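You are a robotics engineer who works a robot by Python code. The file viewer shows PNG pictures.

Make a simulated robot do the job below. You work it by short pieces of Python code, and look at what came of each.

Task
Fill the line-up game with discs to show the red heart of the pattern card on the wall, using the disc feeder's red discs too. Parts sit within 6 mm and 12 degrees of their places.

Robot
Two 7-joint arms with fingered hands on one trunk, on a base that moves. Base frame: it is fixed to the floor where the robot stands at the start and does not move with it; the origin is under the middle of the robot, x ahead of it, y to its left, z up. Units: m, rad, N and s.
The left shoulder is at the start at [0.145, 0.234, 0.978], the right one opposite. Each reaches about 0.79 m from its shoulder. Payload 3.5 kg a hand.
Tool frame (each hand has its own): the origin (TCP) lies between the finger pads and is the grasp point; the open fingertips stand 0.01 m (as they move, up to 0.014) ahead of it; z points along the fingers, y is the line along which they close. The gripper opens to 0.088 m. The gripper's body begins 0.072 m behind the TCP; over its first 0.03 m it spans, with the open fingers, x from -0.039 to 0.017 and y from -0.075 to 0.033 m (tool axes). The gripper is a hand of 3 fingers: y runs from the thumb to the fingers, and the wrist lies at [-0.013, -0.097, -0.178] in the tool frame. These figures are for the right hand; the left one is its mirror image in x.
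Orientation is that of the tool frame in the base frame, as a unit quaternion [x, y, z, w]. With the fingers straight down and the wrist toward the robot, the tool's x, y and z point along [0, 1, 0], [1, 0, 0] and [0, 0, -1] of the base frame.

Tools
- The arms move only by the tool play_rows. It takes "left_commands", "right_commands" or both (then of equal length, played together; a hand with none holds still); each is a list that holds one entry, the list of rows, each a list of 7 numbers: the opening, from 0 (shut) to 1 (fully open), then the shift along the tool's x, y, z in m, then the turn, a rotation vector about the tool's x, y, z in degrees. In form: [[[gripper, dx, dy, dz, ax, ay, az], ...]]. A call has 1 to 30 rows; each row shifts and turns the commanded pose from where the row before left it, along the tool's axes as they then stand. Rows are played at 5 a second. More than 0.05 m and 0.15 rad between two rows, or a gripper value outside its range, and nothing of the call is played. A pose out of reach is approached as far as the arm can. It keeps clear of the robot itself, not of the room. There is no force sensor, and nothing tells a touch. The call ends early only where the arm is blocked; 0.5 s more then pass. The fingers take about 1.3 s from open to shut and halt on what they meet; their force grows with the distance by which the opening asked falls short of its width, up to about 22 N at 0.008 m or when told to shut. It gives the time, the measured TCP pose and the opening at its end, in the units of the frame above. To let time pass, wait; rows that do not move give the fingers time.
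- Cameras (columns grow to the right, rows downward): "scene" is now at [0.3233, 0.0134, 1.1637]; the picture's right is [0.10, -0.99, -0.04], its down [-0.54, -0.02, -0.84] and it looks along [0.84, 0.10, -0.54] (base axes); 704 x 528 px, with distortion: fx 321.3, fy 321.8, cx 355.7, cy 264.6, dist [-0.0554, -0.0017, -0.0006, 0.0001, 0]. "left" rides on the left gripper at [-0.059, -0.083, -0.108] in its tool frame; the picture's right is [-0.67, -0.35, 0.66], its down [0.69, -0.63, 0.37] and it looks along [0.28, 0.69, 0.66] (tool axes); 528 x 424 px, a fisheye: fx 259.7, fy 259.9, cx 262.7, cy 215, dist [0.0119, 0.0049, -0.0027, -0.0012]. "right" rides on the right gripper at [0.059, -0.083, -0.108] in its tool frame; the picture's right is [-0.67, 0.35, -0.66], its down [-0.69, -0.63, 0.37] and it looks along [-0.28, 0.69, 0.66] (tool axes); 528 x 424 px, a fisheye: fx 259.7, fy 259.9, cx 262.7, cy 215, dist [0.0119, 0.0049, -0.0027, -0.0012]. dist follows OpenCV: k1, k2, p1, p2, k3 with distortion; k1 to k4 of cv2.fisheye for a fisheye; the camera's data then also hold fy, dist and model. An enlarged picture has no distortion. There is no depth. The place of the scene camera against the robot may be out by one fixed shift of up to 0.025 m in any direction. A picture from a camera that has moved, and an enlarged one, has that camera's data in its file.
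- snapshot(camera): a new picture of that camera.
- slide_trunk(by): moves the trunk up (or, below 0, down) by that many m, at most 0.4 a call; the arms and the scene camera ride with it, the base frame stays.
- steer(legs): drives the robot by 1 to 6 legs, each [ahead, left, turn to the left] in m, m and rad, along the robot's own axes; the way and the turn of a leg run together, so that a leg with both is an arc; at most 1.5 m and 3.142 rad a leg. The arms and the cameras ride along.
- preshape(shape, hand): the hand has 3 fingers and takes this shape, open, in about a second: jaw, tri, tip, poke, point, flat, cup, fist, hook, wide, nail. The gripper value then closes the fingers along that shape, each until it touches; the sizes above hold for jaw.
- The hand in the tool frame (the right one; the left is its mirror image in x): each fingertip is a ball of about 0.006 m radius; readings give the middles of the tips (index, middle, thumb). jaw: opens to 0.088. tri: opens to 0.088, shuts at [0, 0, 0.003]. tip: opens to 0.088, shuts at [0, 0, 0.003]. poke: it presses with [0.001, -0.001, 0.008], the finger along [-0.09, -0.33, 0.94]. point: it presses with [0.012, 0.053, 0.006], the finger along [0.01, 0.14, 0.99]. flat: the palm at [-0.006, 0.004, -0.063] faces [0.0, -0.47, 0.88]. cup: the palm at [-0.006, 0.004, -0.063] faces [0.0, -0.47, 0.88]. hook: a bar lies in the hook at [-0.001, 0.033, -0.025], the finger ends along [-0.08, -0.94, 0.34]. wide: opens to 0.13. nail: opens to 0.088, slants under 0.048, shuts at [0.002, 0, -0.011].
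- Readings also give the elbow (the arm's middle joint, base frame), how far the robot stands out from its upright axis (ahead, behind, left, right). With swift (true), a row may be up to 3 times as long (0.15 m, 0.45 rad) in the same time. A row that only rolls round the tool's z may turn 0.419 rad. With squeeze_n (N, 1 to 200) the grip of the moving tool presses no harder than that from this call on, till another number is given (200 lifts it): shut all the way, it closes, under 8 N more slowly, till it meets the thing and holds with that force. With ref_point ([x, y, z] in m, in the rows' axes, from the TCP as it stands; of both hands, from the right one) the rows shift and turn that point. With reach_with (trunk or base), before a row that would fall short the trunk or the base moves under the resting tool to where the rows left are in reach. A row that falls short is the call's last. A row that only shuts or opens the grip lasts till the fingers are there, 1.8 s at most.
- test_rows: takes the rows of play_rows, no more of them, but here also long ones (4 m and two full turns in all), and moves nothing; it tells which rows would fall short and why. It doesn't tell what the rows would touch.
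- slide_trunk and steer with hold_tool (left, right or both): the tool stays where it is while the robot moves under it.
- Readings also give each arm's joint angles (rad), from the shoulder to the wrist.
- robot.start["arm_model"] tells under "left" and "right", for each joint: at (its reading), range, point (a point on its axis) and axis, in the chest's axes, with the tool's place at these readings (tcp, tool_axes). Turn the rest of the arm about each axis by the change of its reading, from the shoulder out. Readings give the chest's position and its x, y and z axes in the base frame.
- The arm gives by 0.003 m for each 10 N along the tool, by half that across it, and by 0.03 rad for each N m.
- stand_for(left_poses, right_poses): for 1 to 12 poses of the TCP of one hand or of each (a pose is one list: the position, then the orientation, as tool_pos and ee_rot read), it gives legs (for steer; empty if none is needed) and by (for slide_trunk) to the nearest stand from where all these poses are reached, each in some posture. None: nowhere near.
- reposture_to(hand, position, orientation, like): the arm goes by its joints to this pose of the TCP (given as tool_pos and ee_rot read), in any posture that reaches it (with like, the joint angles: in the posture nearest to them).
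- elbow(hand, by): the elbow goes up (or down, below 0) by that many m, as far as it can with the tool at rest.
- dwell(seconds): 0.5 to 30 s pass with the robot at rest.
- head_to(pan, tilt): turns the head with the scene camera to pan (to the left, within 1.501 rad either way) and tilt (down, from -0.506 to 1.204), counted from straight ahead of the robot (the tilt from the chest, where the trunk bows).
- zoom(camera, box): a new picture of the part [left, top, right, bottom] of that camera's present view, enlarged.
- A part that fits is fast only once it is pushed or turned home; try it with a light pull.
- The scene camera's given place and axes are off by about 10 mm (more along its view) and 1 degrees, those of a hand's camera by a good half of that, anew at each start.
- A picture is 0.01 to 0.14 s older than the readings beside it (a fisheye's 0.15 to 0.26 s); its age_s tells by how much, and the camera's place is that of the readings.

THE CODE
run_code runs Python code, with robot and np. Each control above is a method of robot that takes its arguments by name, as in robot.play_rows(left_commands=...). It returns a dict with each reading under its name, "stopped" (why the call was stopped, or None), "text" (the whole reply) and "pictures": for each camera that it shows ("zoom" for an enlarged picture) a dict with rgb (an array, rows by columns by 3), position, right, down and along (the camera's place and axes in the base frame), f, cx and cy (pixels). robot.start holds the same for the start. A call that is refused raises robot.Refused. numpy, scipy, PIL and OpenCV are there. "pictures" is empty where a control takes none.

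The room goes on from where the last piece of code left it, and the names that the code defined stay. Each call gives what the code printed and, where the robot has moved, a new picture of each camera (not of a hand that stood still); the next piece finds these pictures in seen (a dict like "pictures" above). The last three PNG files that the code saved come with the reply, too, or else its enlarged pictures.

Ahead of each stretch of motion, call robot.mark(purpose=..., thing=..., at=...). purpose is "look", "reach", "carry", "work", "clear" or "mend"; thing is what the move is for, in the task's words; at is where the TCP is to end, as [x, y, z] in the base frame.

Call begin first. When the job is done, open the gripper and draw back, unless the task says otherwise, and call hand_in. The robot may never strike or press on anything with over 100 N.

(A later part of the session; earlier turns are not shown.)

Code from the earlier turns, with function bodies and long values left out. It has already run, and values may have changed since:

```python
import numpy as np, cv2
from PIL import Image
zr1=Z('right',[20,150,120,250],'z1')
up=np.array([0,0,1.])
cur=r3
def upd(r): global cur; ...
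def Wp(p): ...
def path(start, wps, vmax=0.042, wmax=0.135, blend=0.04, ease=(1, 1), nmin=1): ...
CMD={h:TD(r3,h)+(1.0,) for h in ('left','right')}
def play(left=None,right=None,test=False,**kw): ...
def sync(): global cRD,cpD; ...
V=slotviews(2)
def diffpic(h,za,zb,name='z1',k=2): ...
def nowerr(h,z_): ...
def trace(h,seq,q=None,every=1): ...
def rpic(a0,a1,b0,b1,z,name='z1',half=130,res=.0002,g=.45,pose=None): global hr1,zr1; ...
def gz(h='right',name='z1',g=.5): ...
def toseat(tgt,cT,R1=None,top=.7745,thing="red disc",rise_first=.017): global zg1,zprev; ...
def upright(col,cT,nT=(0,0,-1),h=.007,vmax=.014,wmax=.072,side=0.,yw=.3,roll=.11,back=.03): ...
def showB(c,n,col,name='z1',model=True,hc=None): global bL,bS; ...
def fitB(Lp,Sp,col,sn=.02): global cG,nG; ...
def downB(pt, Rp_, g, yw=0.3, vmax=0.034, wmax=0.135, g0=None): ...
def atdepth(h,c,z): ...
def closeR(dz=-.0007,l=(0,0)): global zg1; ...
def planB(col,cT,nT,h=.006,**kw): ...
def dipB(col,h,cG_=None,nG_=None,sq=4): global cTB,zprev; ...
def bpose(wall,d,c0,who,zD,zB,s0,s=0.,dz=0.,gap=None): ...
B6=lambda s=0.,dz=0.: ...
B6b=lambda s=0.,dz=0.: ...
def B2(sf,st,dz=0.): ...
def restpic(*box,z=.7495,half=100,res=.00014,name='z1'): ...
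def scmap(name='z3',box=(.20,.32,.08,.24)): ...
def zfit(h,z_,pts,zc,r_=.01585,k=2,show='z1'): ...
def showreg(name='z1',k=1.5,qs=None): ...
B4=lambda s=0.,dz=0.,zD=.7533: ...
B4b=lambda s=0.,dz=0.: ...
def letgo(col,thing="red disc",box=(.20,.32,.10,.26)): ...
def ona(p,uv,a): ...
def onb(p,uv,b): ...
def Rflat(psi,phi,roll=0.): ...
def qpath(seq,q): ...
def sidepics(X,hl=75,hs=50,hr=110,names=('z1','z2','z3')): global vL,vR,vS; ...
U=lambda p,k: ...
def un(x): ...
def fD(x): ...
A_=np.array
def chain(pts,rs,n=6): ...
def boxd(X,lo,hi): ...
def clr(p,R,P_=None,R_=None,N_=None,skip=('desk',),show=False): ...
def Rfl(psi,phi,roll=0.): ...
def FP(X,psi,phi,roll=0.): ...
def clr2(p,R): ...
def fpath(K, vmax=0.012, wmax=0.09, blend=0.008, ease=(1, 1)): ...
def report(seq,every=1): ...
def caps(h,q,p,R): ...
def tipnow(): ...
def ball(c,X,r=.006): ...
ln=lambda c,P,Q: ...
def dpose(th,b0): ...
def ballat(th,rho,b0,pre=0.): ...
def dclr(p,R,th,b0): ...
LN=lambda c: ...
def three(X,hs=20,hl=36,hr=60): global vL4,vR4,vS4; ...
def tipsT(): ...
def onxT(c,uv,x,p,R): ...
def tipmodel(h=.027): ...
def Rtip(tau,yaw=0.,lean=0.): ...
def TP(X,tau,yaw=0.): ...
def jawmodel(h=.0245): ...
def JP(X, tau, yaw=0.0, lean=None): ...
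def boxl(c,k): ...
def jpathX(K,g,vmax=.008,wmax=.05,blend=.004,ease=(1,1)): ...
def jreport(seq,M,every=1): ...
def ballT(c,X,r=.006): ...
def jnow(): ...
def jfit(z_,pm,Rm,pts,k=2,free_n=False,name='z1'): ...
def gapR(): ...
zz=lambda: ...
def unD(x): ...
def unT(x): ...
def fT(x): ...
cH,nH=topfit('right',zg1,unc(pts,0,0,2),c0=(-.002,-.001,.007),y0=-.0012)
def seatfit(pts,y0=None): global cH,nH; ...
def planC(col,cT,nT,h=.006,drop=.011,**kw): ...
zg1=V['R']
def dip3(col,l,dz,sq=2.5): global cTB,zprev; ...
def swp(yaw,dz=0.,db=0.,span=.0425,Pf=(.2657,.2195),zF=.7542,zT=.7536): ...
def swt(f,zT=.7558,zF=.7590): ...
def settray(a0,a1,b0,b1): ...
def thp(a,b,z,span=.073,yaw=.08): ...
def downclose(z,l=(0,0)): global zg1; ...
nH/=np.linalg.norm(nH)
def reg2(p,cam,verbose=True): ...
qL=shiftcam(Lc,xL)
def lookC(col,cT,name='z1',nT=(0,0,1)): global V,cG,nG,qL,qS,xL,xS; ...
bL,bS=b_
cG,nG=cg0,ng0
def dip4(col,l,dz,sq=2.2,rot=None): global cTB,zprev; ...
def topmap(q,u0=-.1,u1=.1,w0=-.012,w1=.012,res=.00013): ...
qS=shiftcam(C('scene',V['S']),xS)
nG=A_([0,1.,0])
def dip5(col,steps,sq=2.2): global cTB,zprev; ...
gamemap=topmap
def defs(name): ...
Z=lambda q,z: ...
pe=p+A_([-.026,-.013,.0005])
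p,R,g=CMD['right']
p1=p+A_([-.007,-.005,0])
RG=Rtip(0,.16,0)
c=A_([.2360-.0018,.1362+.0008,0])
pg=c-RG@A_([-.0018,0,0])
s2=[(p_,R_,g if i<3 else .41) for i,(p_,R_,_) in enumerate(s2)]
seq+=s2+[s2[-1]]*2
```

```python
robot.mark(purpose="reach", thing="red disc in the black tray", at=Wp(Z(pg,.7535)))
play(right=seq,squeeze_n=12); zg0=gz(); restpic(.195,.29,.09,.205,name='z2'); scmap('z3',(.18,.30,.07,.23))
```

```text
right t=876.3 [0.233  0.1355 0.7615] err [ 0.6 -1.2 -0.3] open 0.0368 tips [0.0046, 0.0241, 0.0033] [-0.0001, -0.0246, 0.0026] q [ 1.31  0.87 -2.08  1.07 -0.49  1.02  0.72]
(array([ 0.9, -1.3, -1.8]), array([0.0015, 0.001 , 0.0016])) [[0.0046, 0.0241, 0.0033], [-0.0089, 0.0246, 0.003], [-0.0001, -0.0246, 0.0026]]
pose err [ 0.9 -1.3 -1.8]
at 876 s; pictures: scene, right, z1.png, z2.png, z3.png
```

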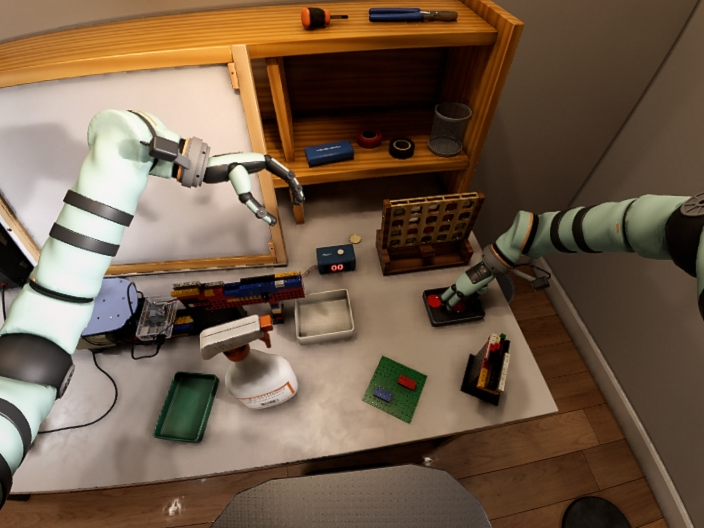

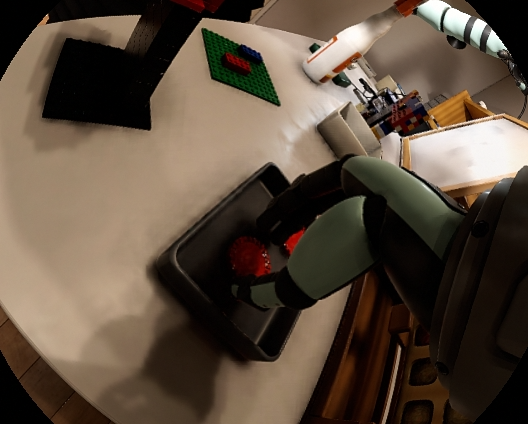

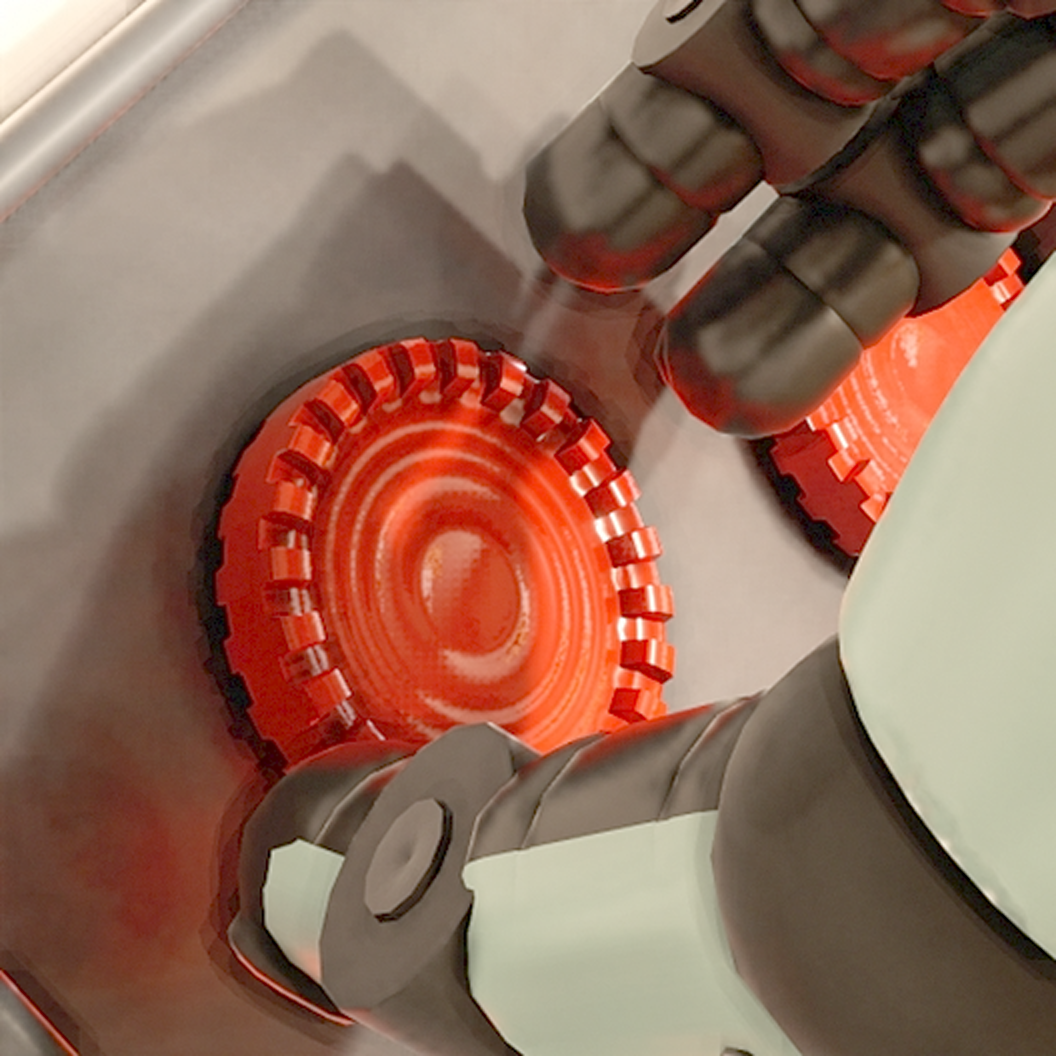

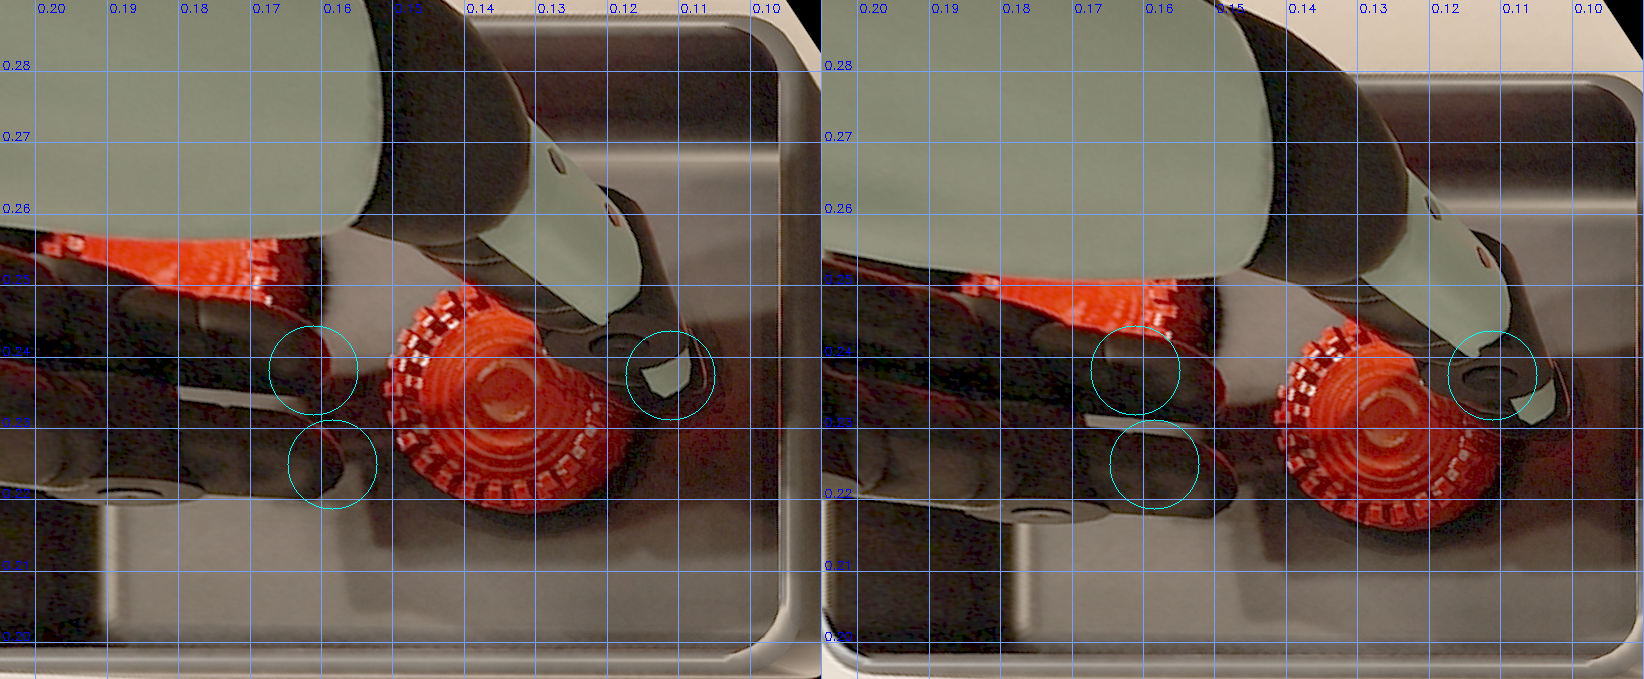

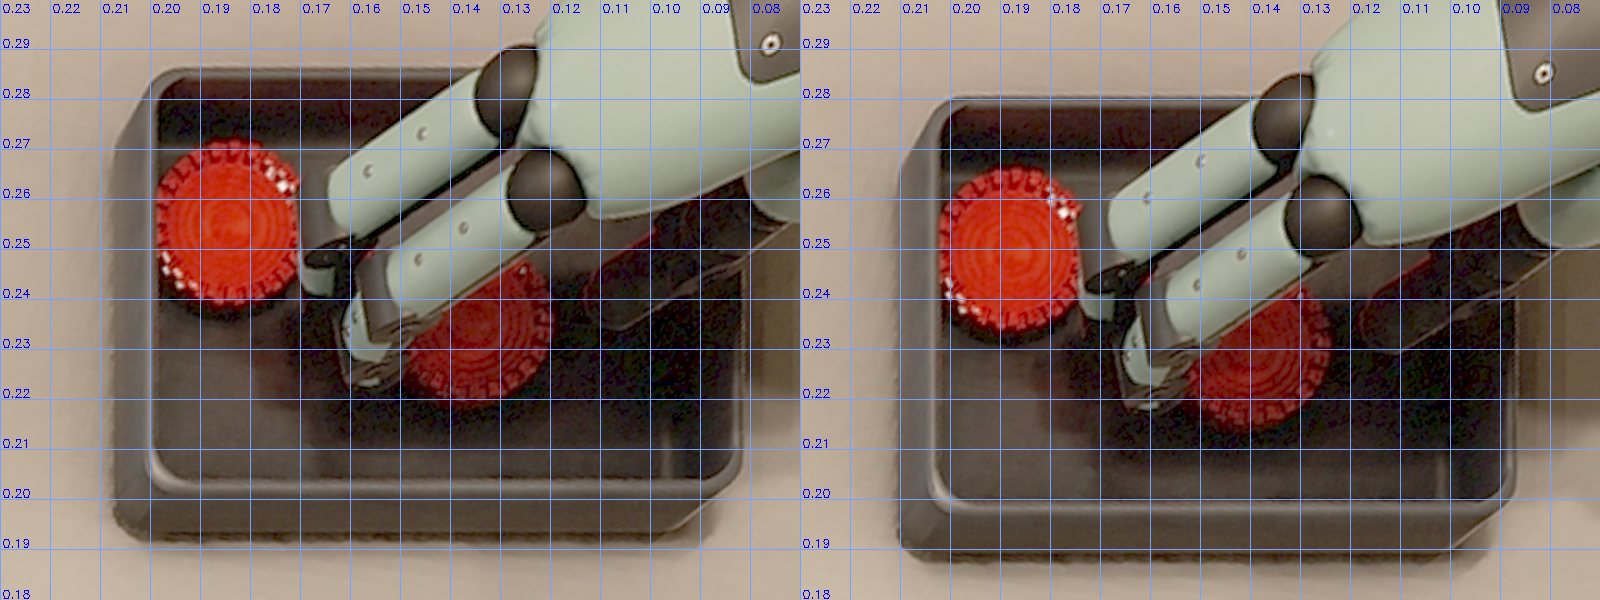

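```python
downclose(.7533,(.0001,-.0002)); print(gapR())
```

```text
right t=877.3 [0.2331 0.1347 0.7527] err [ 0.7 -1.8 -0.6] open 0.0369 tips [0.0046, 0.0241, 0.0033] [-0.0001, -0.0246, 0.0026] q [ 1.29  0.85 -2.07  1.03 -0.49  1.04  0.7 ]
right t=878.5 [0.2334 0.135  0.7543] err [ 1.1 -1.5  0.7] open 0.0281 tips [0.0052, 0.0203, 0.0024] [-0.0005, -0.023, 0.0025] q [ 1.29  0.86 -2.07  1.04 -0.49  1.03  0.7 ]
(array([ 2.3, -2.1, -1.3]), array([0.0001, 0.0001, 0.001 ])) [[0.0052, 0.0203, 0.0024], [-0.0089, 0.0183, 0.0028], [-0.0005, -0.023, 0.0025]]
0.0433
at 878 s; pictures: scene, right, z1.png
```

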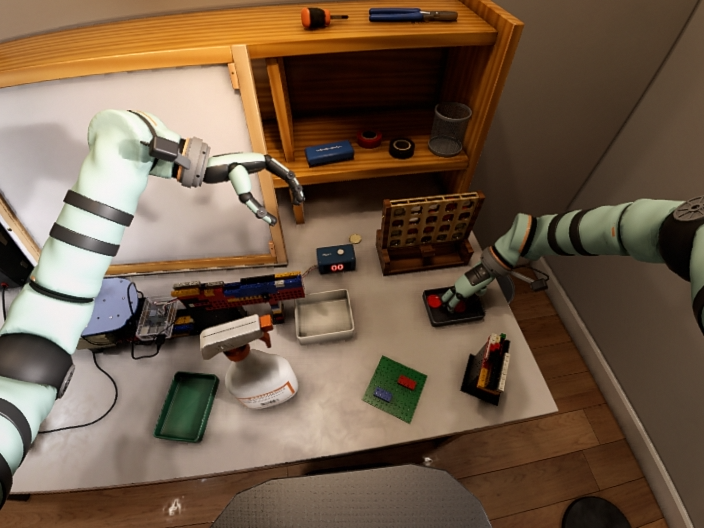

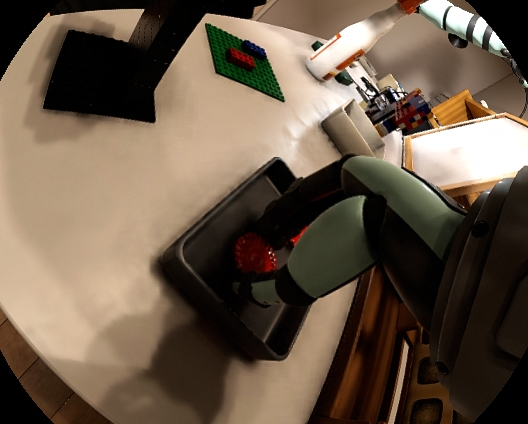

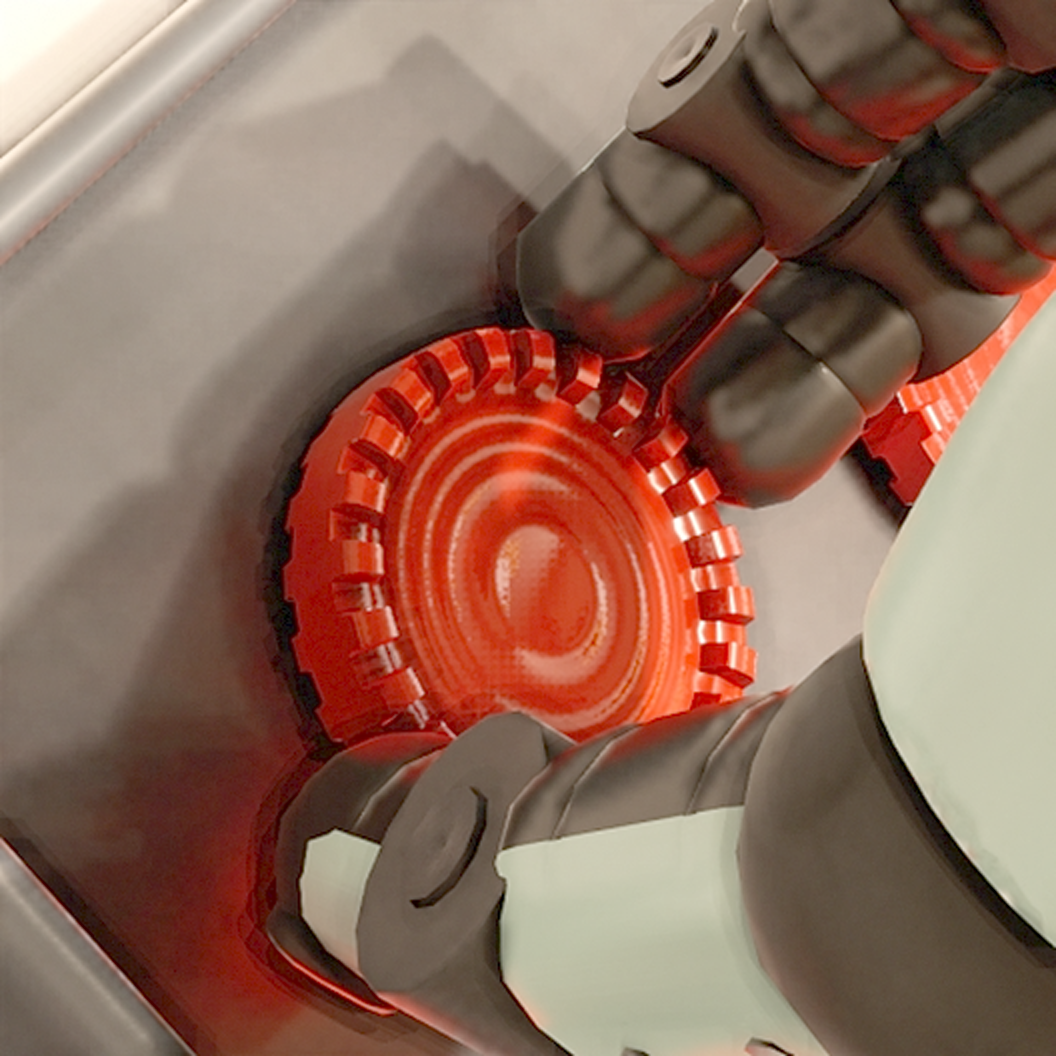

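```python
upd(robot.dwell(seconds=.5)); zprev=zg1; zg1=gz(); diffpic('right',zprev,zg1,'z2',k=1); print(gapR())
```

```text
(array([ 2.4, -1.8, -1.2]), array([0.0009, 0.0002, 0.0011])) [[0.0053, 0.019, 0.0031], [-0.0108, 0.019, 0.0044], [-0.0005, -0.023, 0.0025]]
0.041999999999999996
at 879 s; pictures: scene, z1.png, z2.png
```

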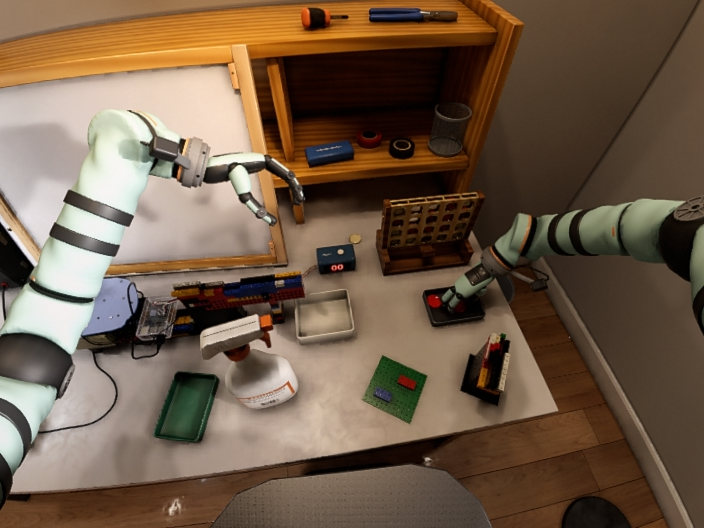

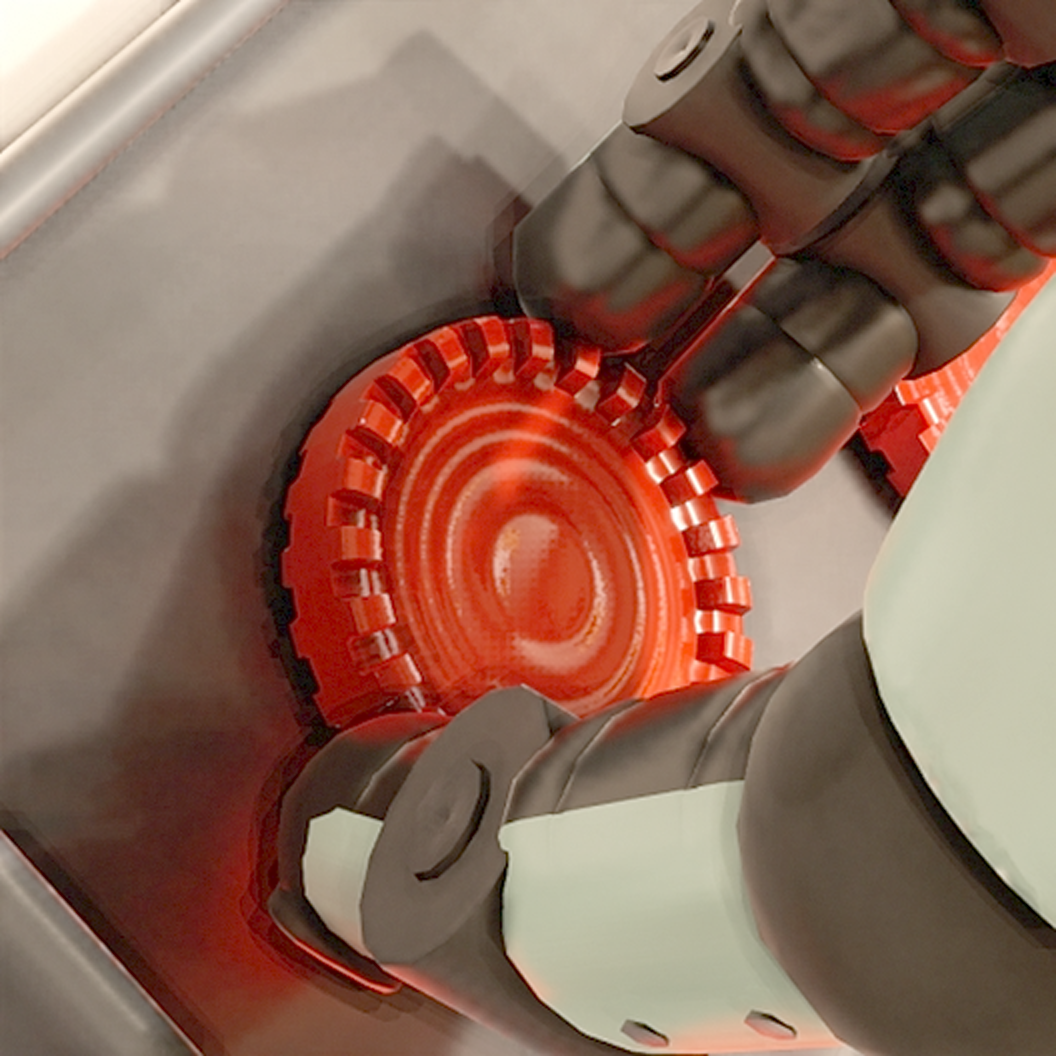

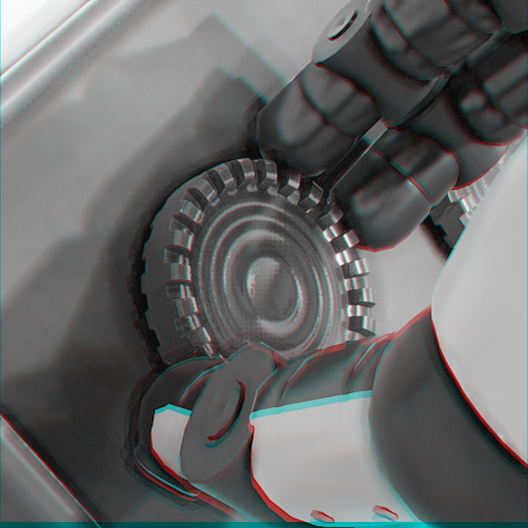

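```python
p,R,_=CMD['right']; play(right=[(p-up*.001,R,0)],squeeze_n=2)
toseat((.2670,.1975),(-.0022,-.001),R1=Rtip(0,0,0),top=.7765,rise_first=.008)
rpic(.225,.305,.145,.245,.7595,half=90,res=.00013); print(gapR(),cur['right_fingertips'])
```

```text
right t=879.4 [0.2338 0.1354 0.7533] err [ 1.5 -1.1  0.7] open 0.0269 tips [0.0053, 0.019, 0.0031] [-0.0005, -0.023, 0.0025] q [ 1.29  0.85 -2.07  1.03 -0.49  1.03  0.7 ]
[[0.2324, 0.1365, 0.7541], [0.2324, 0.1365, 0.7566], [0.2332, 0.1382, 0.7609], [0.235, 0.1415, 0.7696], [0.2378, 0.147, 0.7748], [0.2421, 0.1552, 0.7753], [0.2465, 0.1636, 0.7755], [0.2509, 0.1719, 0.7758], [0.2553, 0.1803, 0.776], [0.2597, 0.1887, 0.7762], [0.2635, 0.196, 0.7764], [0.2648, 0.1985, 0.7765]]
right 12 rows lego 0.049 margin 0.48 dq 0.04 err 0.0001 [ 1.38  0.8  -2.07  1.14 -0.41  0.83  1.  ] elbow [0.08 0.04 1.16]
right t=882.2 [0.2647 0.1976 0.775 ] err [-0.1 -0.9 -1.5] open 0.0261 tips [0.0053, 0.019, 0.0031] [0.0009, -0.0205, 0.0035] q [ 1.38  0.8  -2.06  1.13 -0.42  0.83  1.  ]
pose err [ 0.1 -1.1 -1.6]
0.0395 [[0.0053, 0.019, 0.0031], [-0.0095, 0.0196, 0.0017], [0.0009, -0.0205, 0.0035]]
at 882 s; pictures: scene, right, z2.png, z1.png
```

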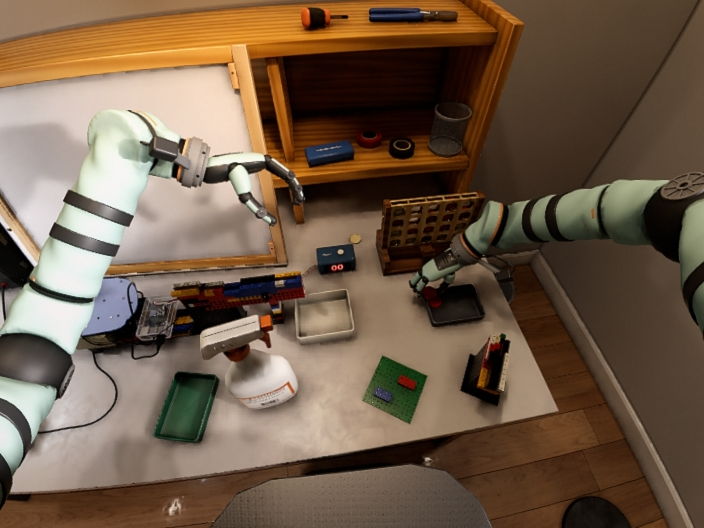

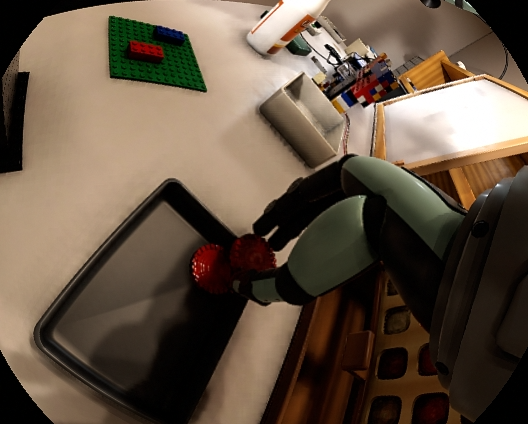

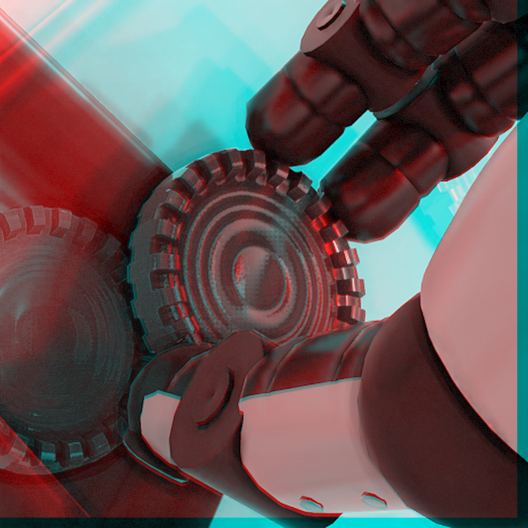

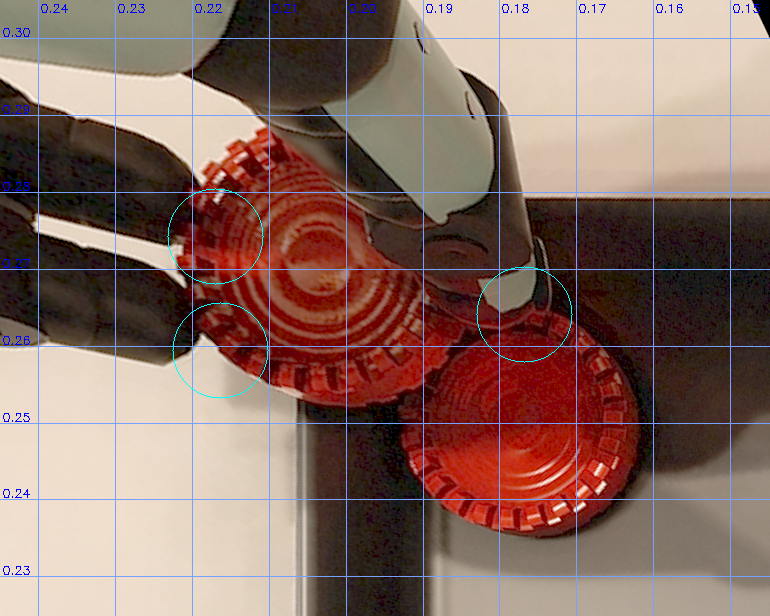

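```python
def press2(zf,l=(0,0)):
    global zg1,zprev
    p,R,_=CMD['right']; zprev=zg1; p=p+np.array([l[0],l[1],0]); zs=[z_ for z_ in (.7735,.7712,.7697,.7685) if z_<p[2]-.0005 and z_>zf+.0004]+[zf]*3
    play(right=[(np.array([p[0],p[1],z_]),R,0) for z_ in zs],squeeze_n=2); zg1=gz(); diffpic('right',zprev,zg1,'z2',k=1)
press2(.7679,(.0005,.0012)); print(gapR())
```

```text
right t=883.6 [0.2646 0.199  0.7671] err [-0.7 -0.7 -0.8] open 0.0264 tips [0.0053, 0.019, 0.0031] [0.0009, -0.0205, 0.0035] q [ 1.36  0.78 -2.06  1.09 -0.42  0.84  0.98]
(array([ 0.5, -1.2, -1.2]), array([-0.0037, -0.0011,  0.0072])) [[0.0053, 0.019, 0.0031], [-0.0095, 0.0196, 0.0017], [0.0009, -0.0205, 0.0035]]
0.0395
at 884 s; pictures: scene, right, z1.png, z2.png
```

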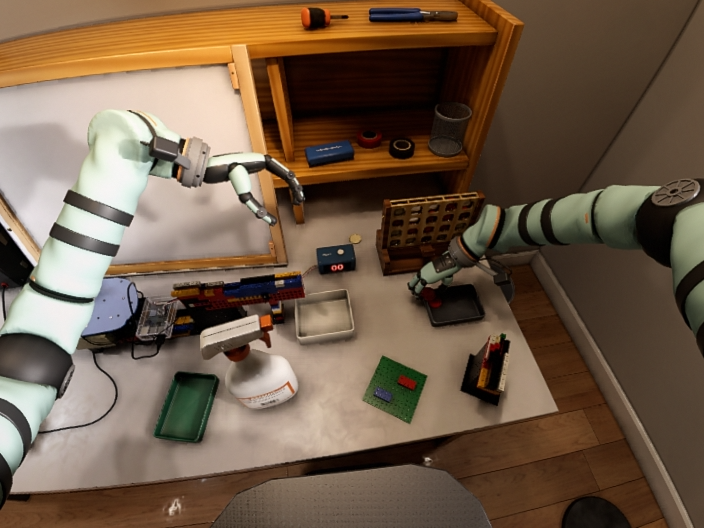

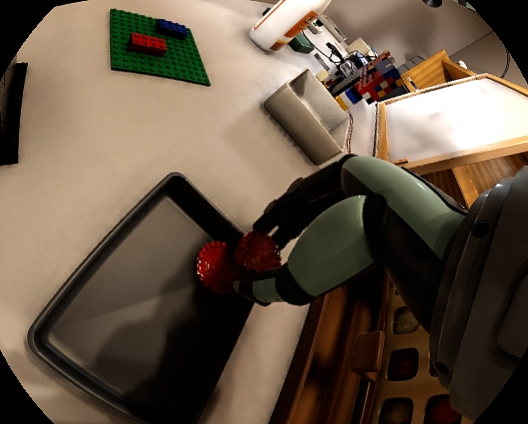

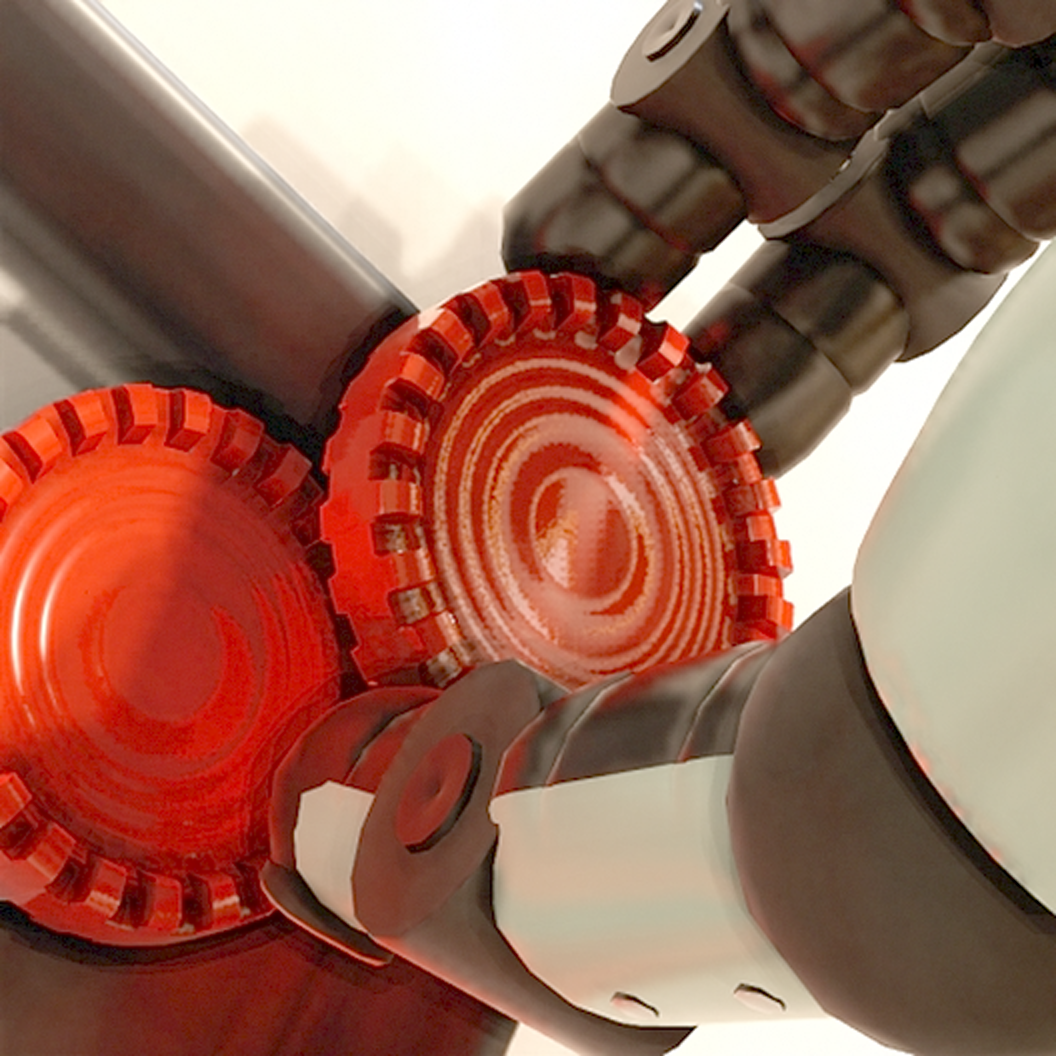

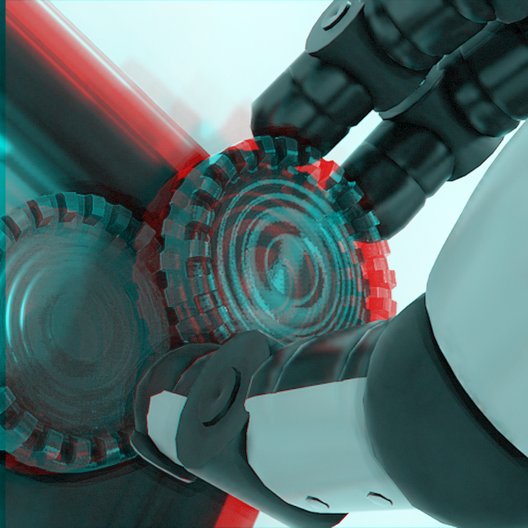

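```python
pts=[(491,281),(537,270),(591,279),(641,303),(686,337),(720,376),(754,428),(777,482),(790,545),(793,610),(441,308),(408,345),(388,387),(372,447),(372,513),(390,593),(403,622)]
seatfit(pts,-.0003)
cTB=A_([-.0034,-.0006,.0055])+(cH-A_([-.00259,-.00024,.00399]))*A_([1,1,.7]); nH=nH-A_([.02,-.01,0]); nH/=np.linalg.norm(nH); print(cTB,nH)
seq,Kf=planC(2,cTB,nH,yw=.5,vmax=.016,wmax=.086,back=.016,roll=.12)
print(np.round([s_[0] for s_ in seq[-5:]],4))
```

```text
circle through balls [-2.89 -0.08 20.76]
disc in tool [-1.66 -0.26  3.62] [ 0.032 -0.027 -0.999] r 15.80 rms 0.42
ball heights over top [-2.7 -1.8 -2.2] radii [20.5 21.4 20.4]
[-0.0025 -0.0006  0.0052] [ 0.0117 -0.0167 -0.9998]
min q6 0.20 right 28 rows lego 0.047 margin 0.50 dq 0.11 err 0.0001 [ 0.49  0.69 -0.54  1.48 -0.27  0.26 -0.54] elbow [-0.06  0.02  0.98]
[[0.3663 0.212  0.9445]
 [0.372  0.2125 0.9508]
 [0.3832 0.2128 0.9538]
 [0.3901 0.2128 0.9467]
 [0.3901 0.2128 0.9415]]
at 884 s; pictures: z1.png
```

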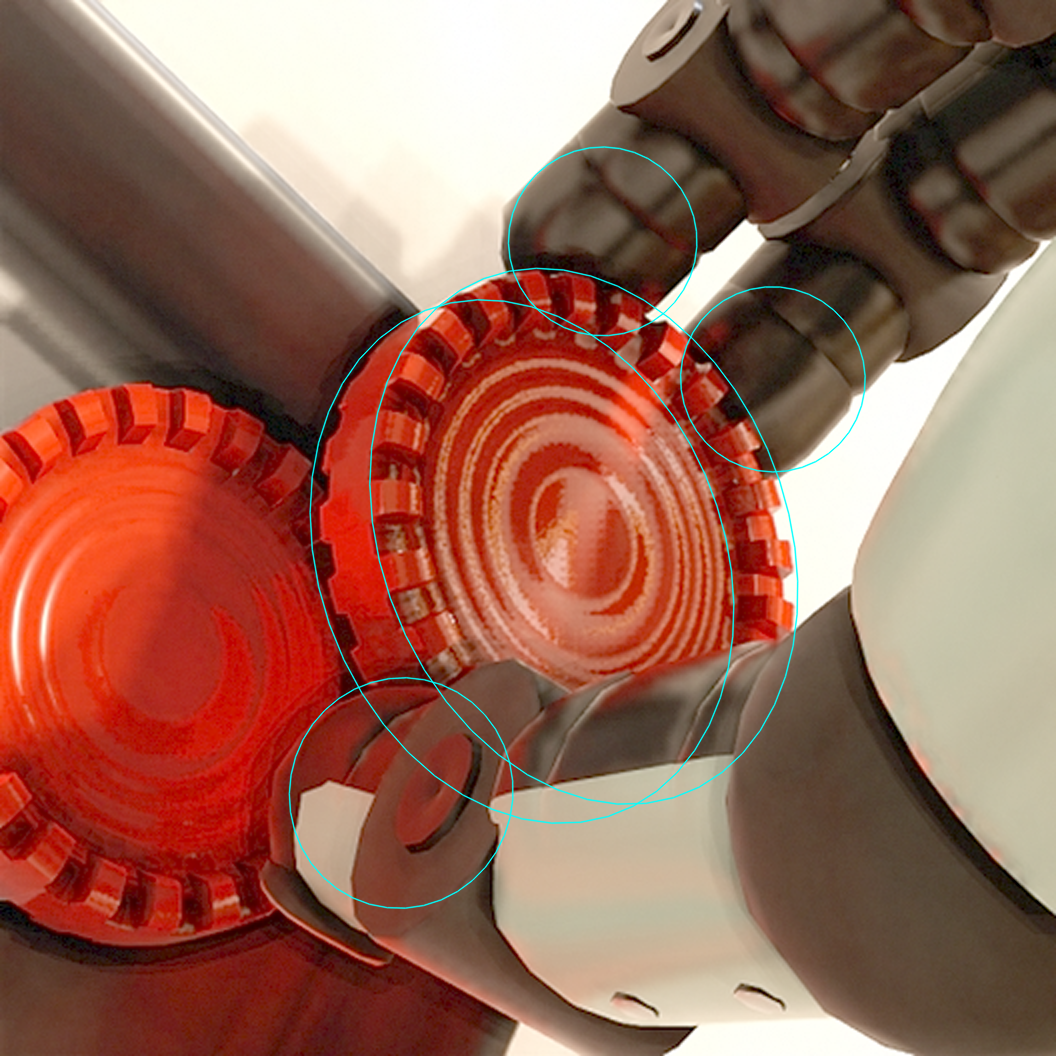

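```python
cTB[2]=.0056
seq,Kf=planC(2,cTB,nH,yw=.5,vmax=.016,wmax=.086,back=.016,roll=.12); pf,Rf,_=seq[-1]
seq+=[(pf-up*.0014,Rf,0),(pf-up*.0018,Rf,0)]; assert len(seq)<=30
robot.mark(purpose="carry", thing="red disc to column 2", at=Wp(Kf[0]-up*.009))
zprev=zg1; play(right=seq,squeeze_n=2.2); upd(robot.dwell(seconds=.5))
lookC(2,cTB,nT=-nH); diffpic('right',zprev,V['R'],'z2',k=1); Image.fromarray(np.concatenate([gamemap(qS),gamemap(qL)],0)).save('z3.png'); print(cur['right_fingertips'],nowerr('right',V['R']))
```

```text
min q6 0.19 right 28 rows lego 0.047 margin 0.50 dq 0.11 err 0.0001 [ 0.49  0.69 -0.54  1.48 -0.27  0.26 -0.54] elbow [-0.06  0.02  0.98]
right t=889.8 [0.3902 0.2123 0.9373] err [ 0.5 -0.5 -2.4] open 0.0262 tips [0.0053, 0.019, 0.0031] [0.0009, -0.0205, 0.0035] q [ 0.49  0.67 -0.54  1.45 -0.3   0.29 -0.54]
S [-0.09 -0.08 -1.39 -0.99] score 141
L [-0.86 -0.94 -5.47  0.37] score 93
by pose: u 1.34 w 0.89 h 1.85 [-0.003  1.    -0.001]
[[0.0053, 0.019, 0.0031], [-0.0095, 0.0196, 0.0017], [0.0009, -0.0205, 0.0035]] (array([ 1.3, -2.2, -2.5]), array([-0.0006,  0.0008,  0.0035]))
at 890 s; pictures: scene, right, z1.png, z2.png, z3.png
```

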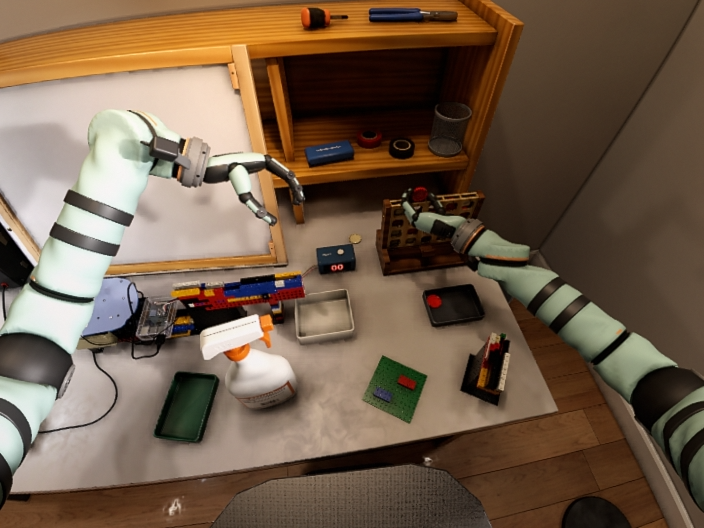

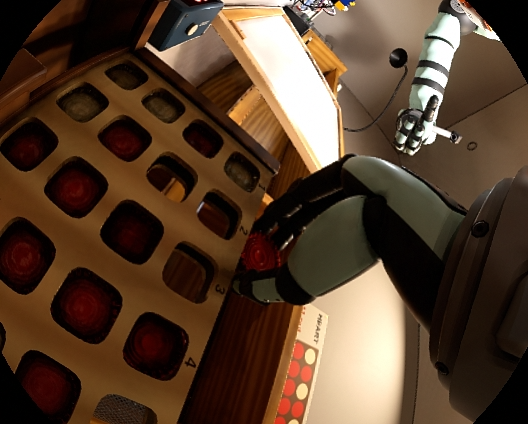

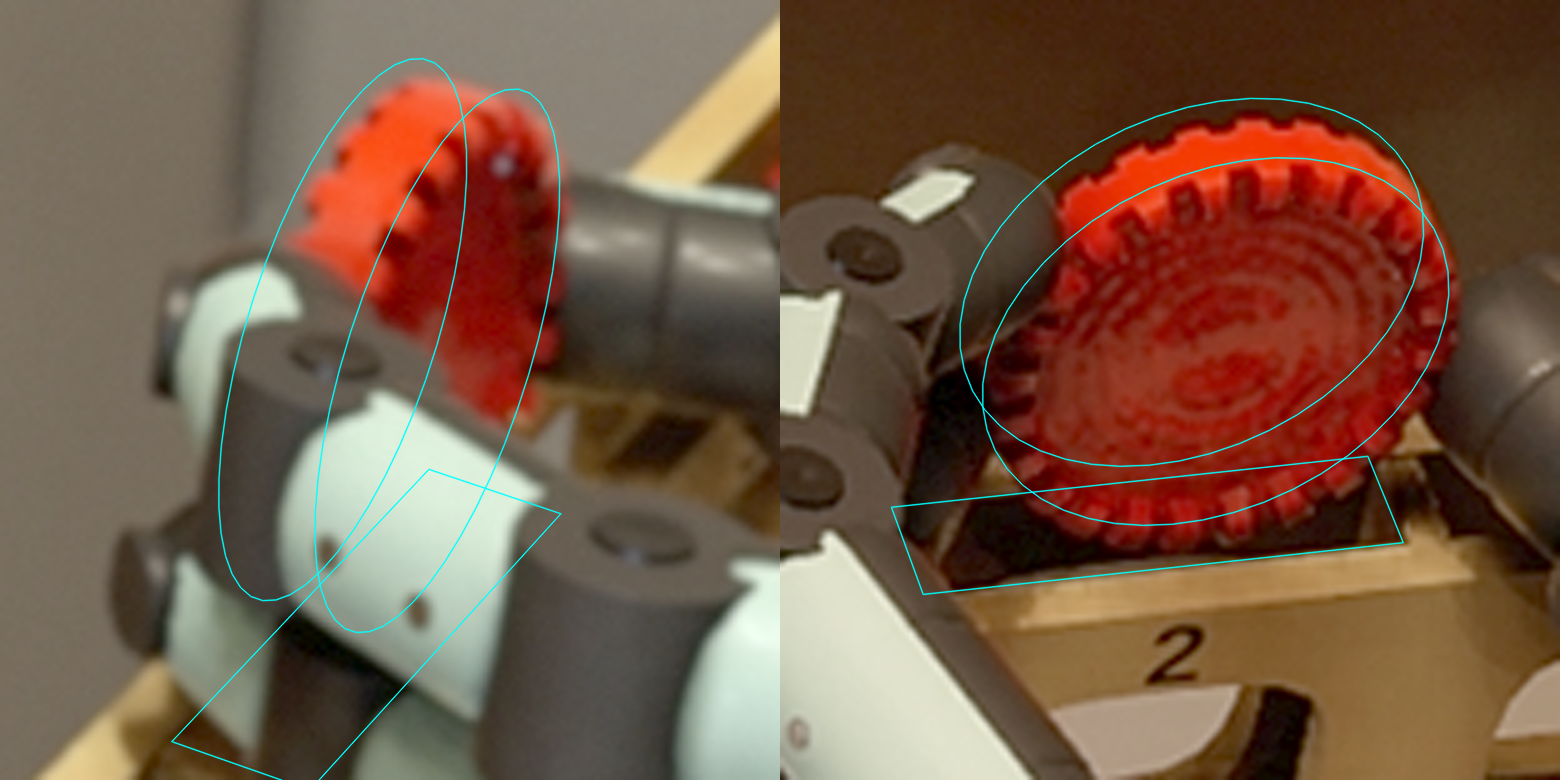

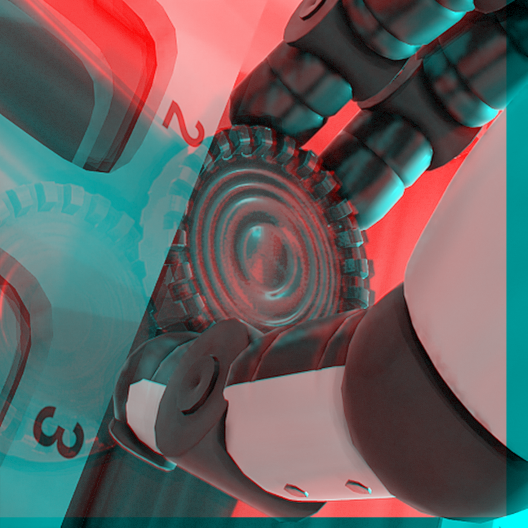

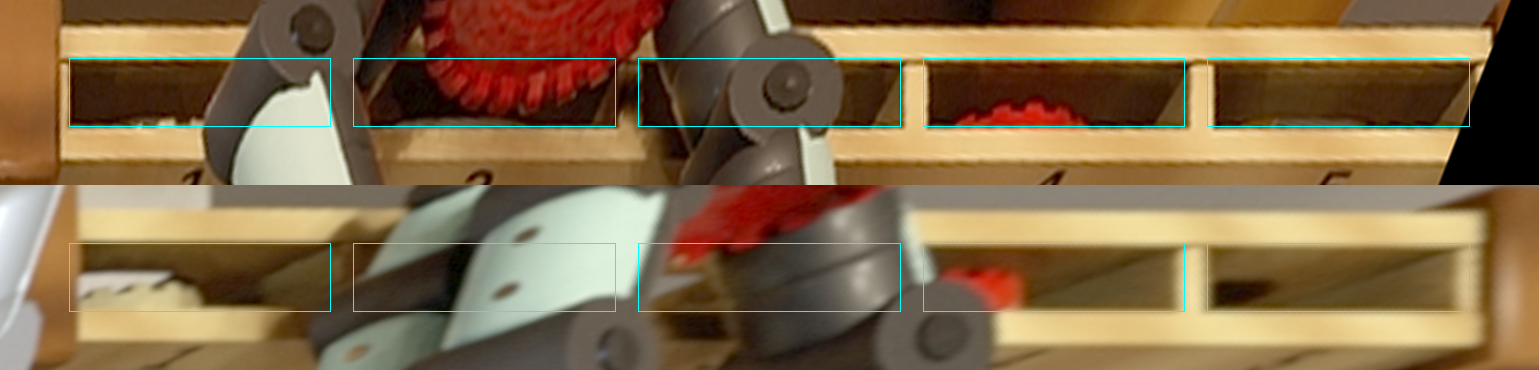

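```python
Lp=[(290,243),(311,185),(341,136),(371,100),(402,80),(437,76),(482,85),(523,103),(551,134),(566,176),(568,222),(566,290),(556,355),(540,412)]
Sp=[(1060,198),(1078,181),(1118,155),(1175,132),(1236,120),(1296,119),(1345,131),(1385,156),(1420,196),(1447,245),(1459,292),(1457,340),(1441,385),(1415,428),(1375,470),(1330,500),(1290,522),(1240,538),(1180,549),(1115,546),(1062,527),(1022,495),(997,452),(988,410)]
cg0,ng0=cG.copy(),nG.copy(); b_=(bL,bS)
fitB(Lp,Sp,2,sn=.05); bL,bS=b_; cG,nG=cg0,ng0
fitB(Lp,Sp,2,sn=.01)
```

```text
LS: u 2.38 w 0.43 n [-0.009  0.999 -0.038] foot w -0.18 h 0.17 pad [ 0.4  -0.06] rms 0.41
LS: u 2.42 w 0.60 n [-0.004  1.    -0.019] foot w 0.29 h 0.02 pad [0.77 0.17] rms 0.55
at 890 s; pictures: z1.png
```

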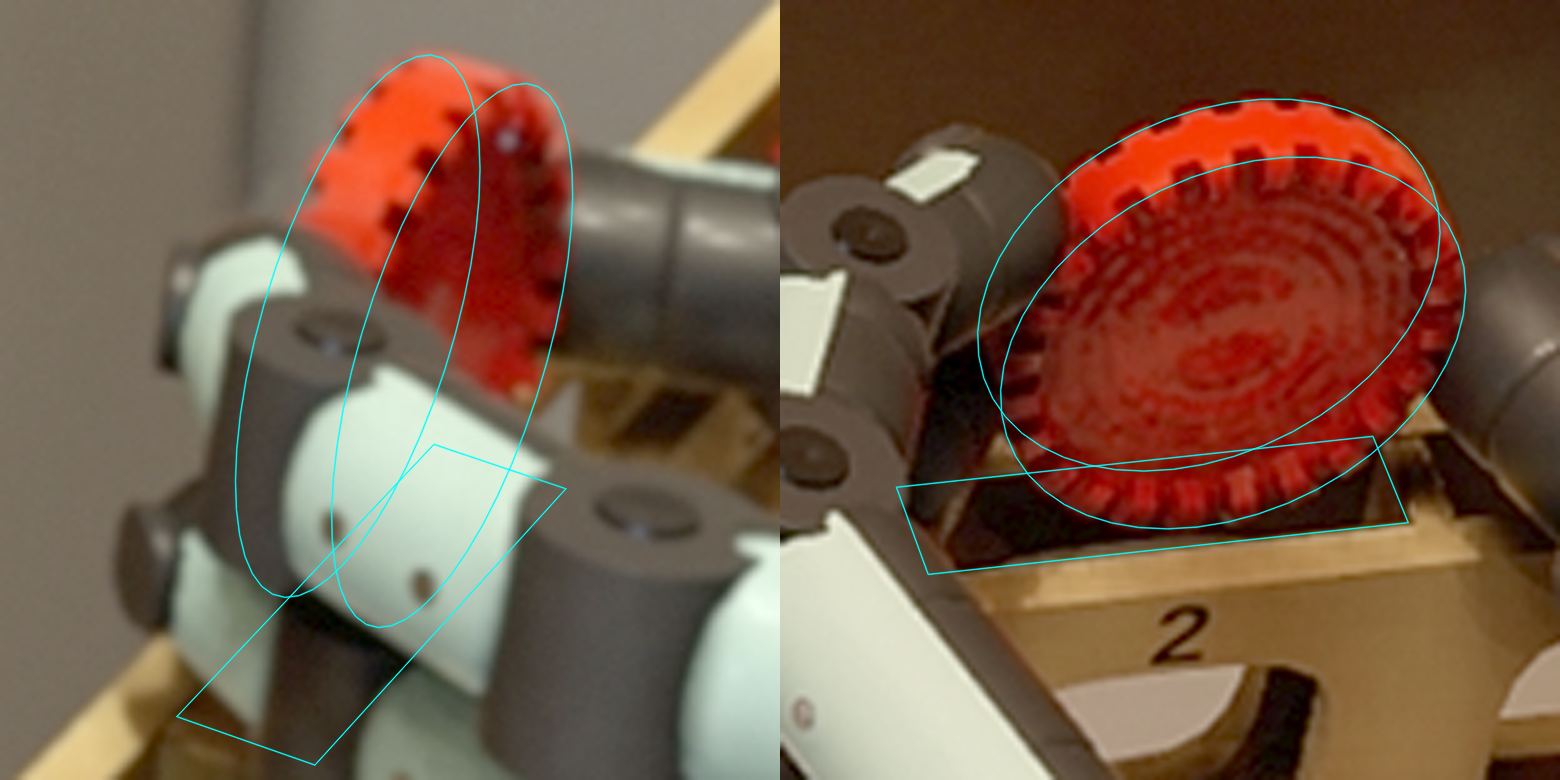

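```python
dip5(2,[(0,.2,-.7),(-.1,.8,-2.2),(-.1,1.3,-3.4),(-.1,1.5,-3.9)])
```

```text
right t=891.5 [0.3881 0.2141 0.9342] err [-1.5 -0.2 -1.6] open 0.0262 tips [0.0053, 0.019, 0.0031] [0.0009, -0.0205, 0.0035] q [ 0.48  0.66 -0.54  1.44 -0.3   0.3  -0.55]
S [-1.15  0.15 -1.95 -2.08] score 135
L [-0.66 -1.09 -5.94 -3.76] score 106
by pose: u 0.53 w -0.67 h -3.14 [-0.002  1.     0.001]
[[0.0053, 0.019, 0.0031], [-0.0095, 0.0196, 0.0017], [0.0009, -0.0205, 0.0035]] (array([ 1. , -1.7, -1.6]), array([-0.0016, -0.0014,  0.0014]))
at 892 s; pictures: scene, right, z1.png, z2.png
```

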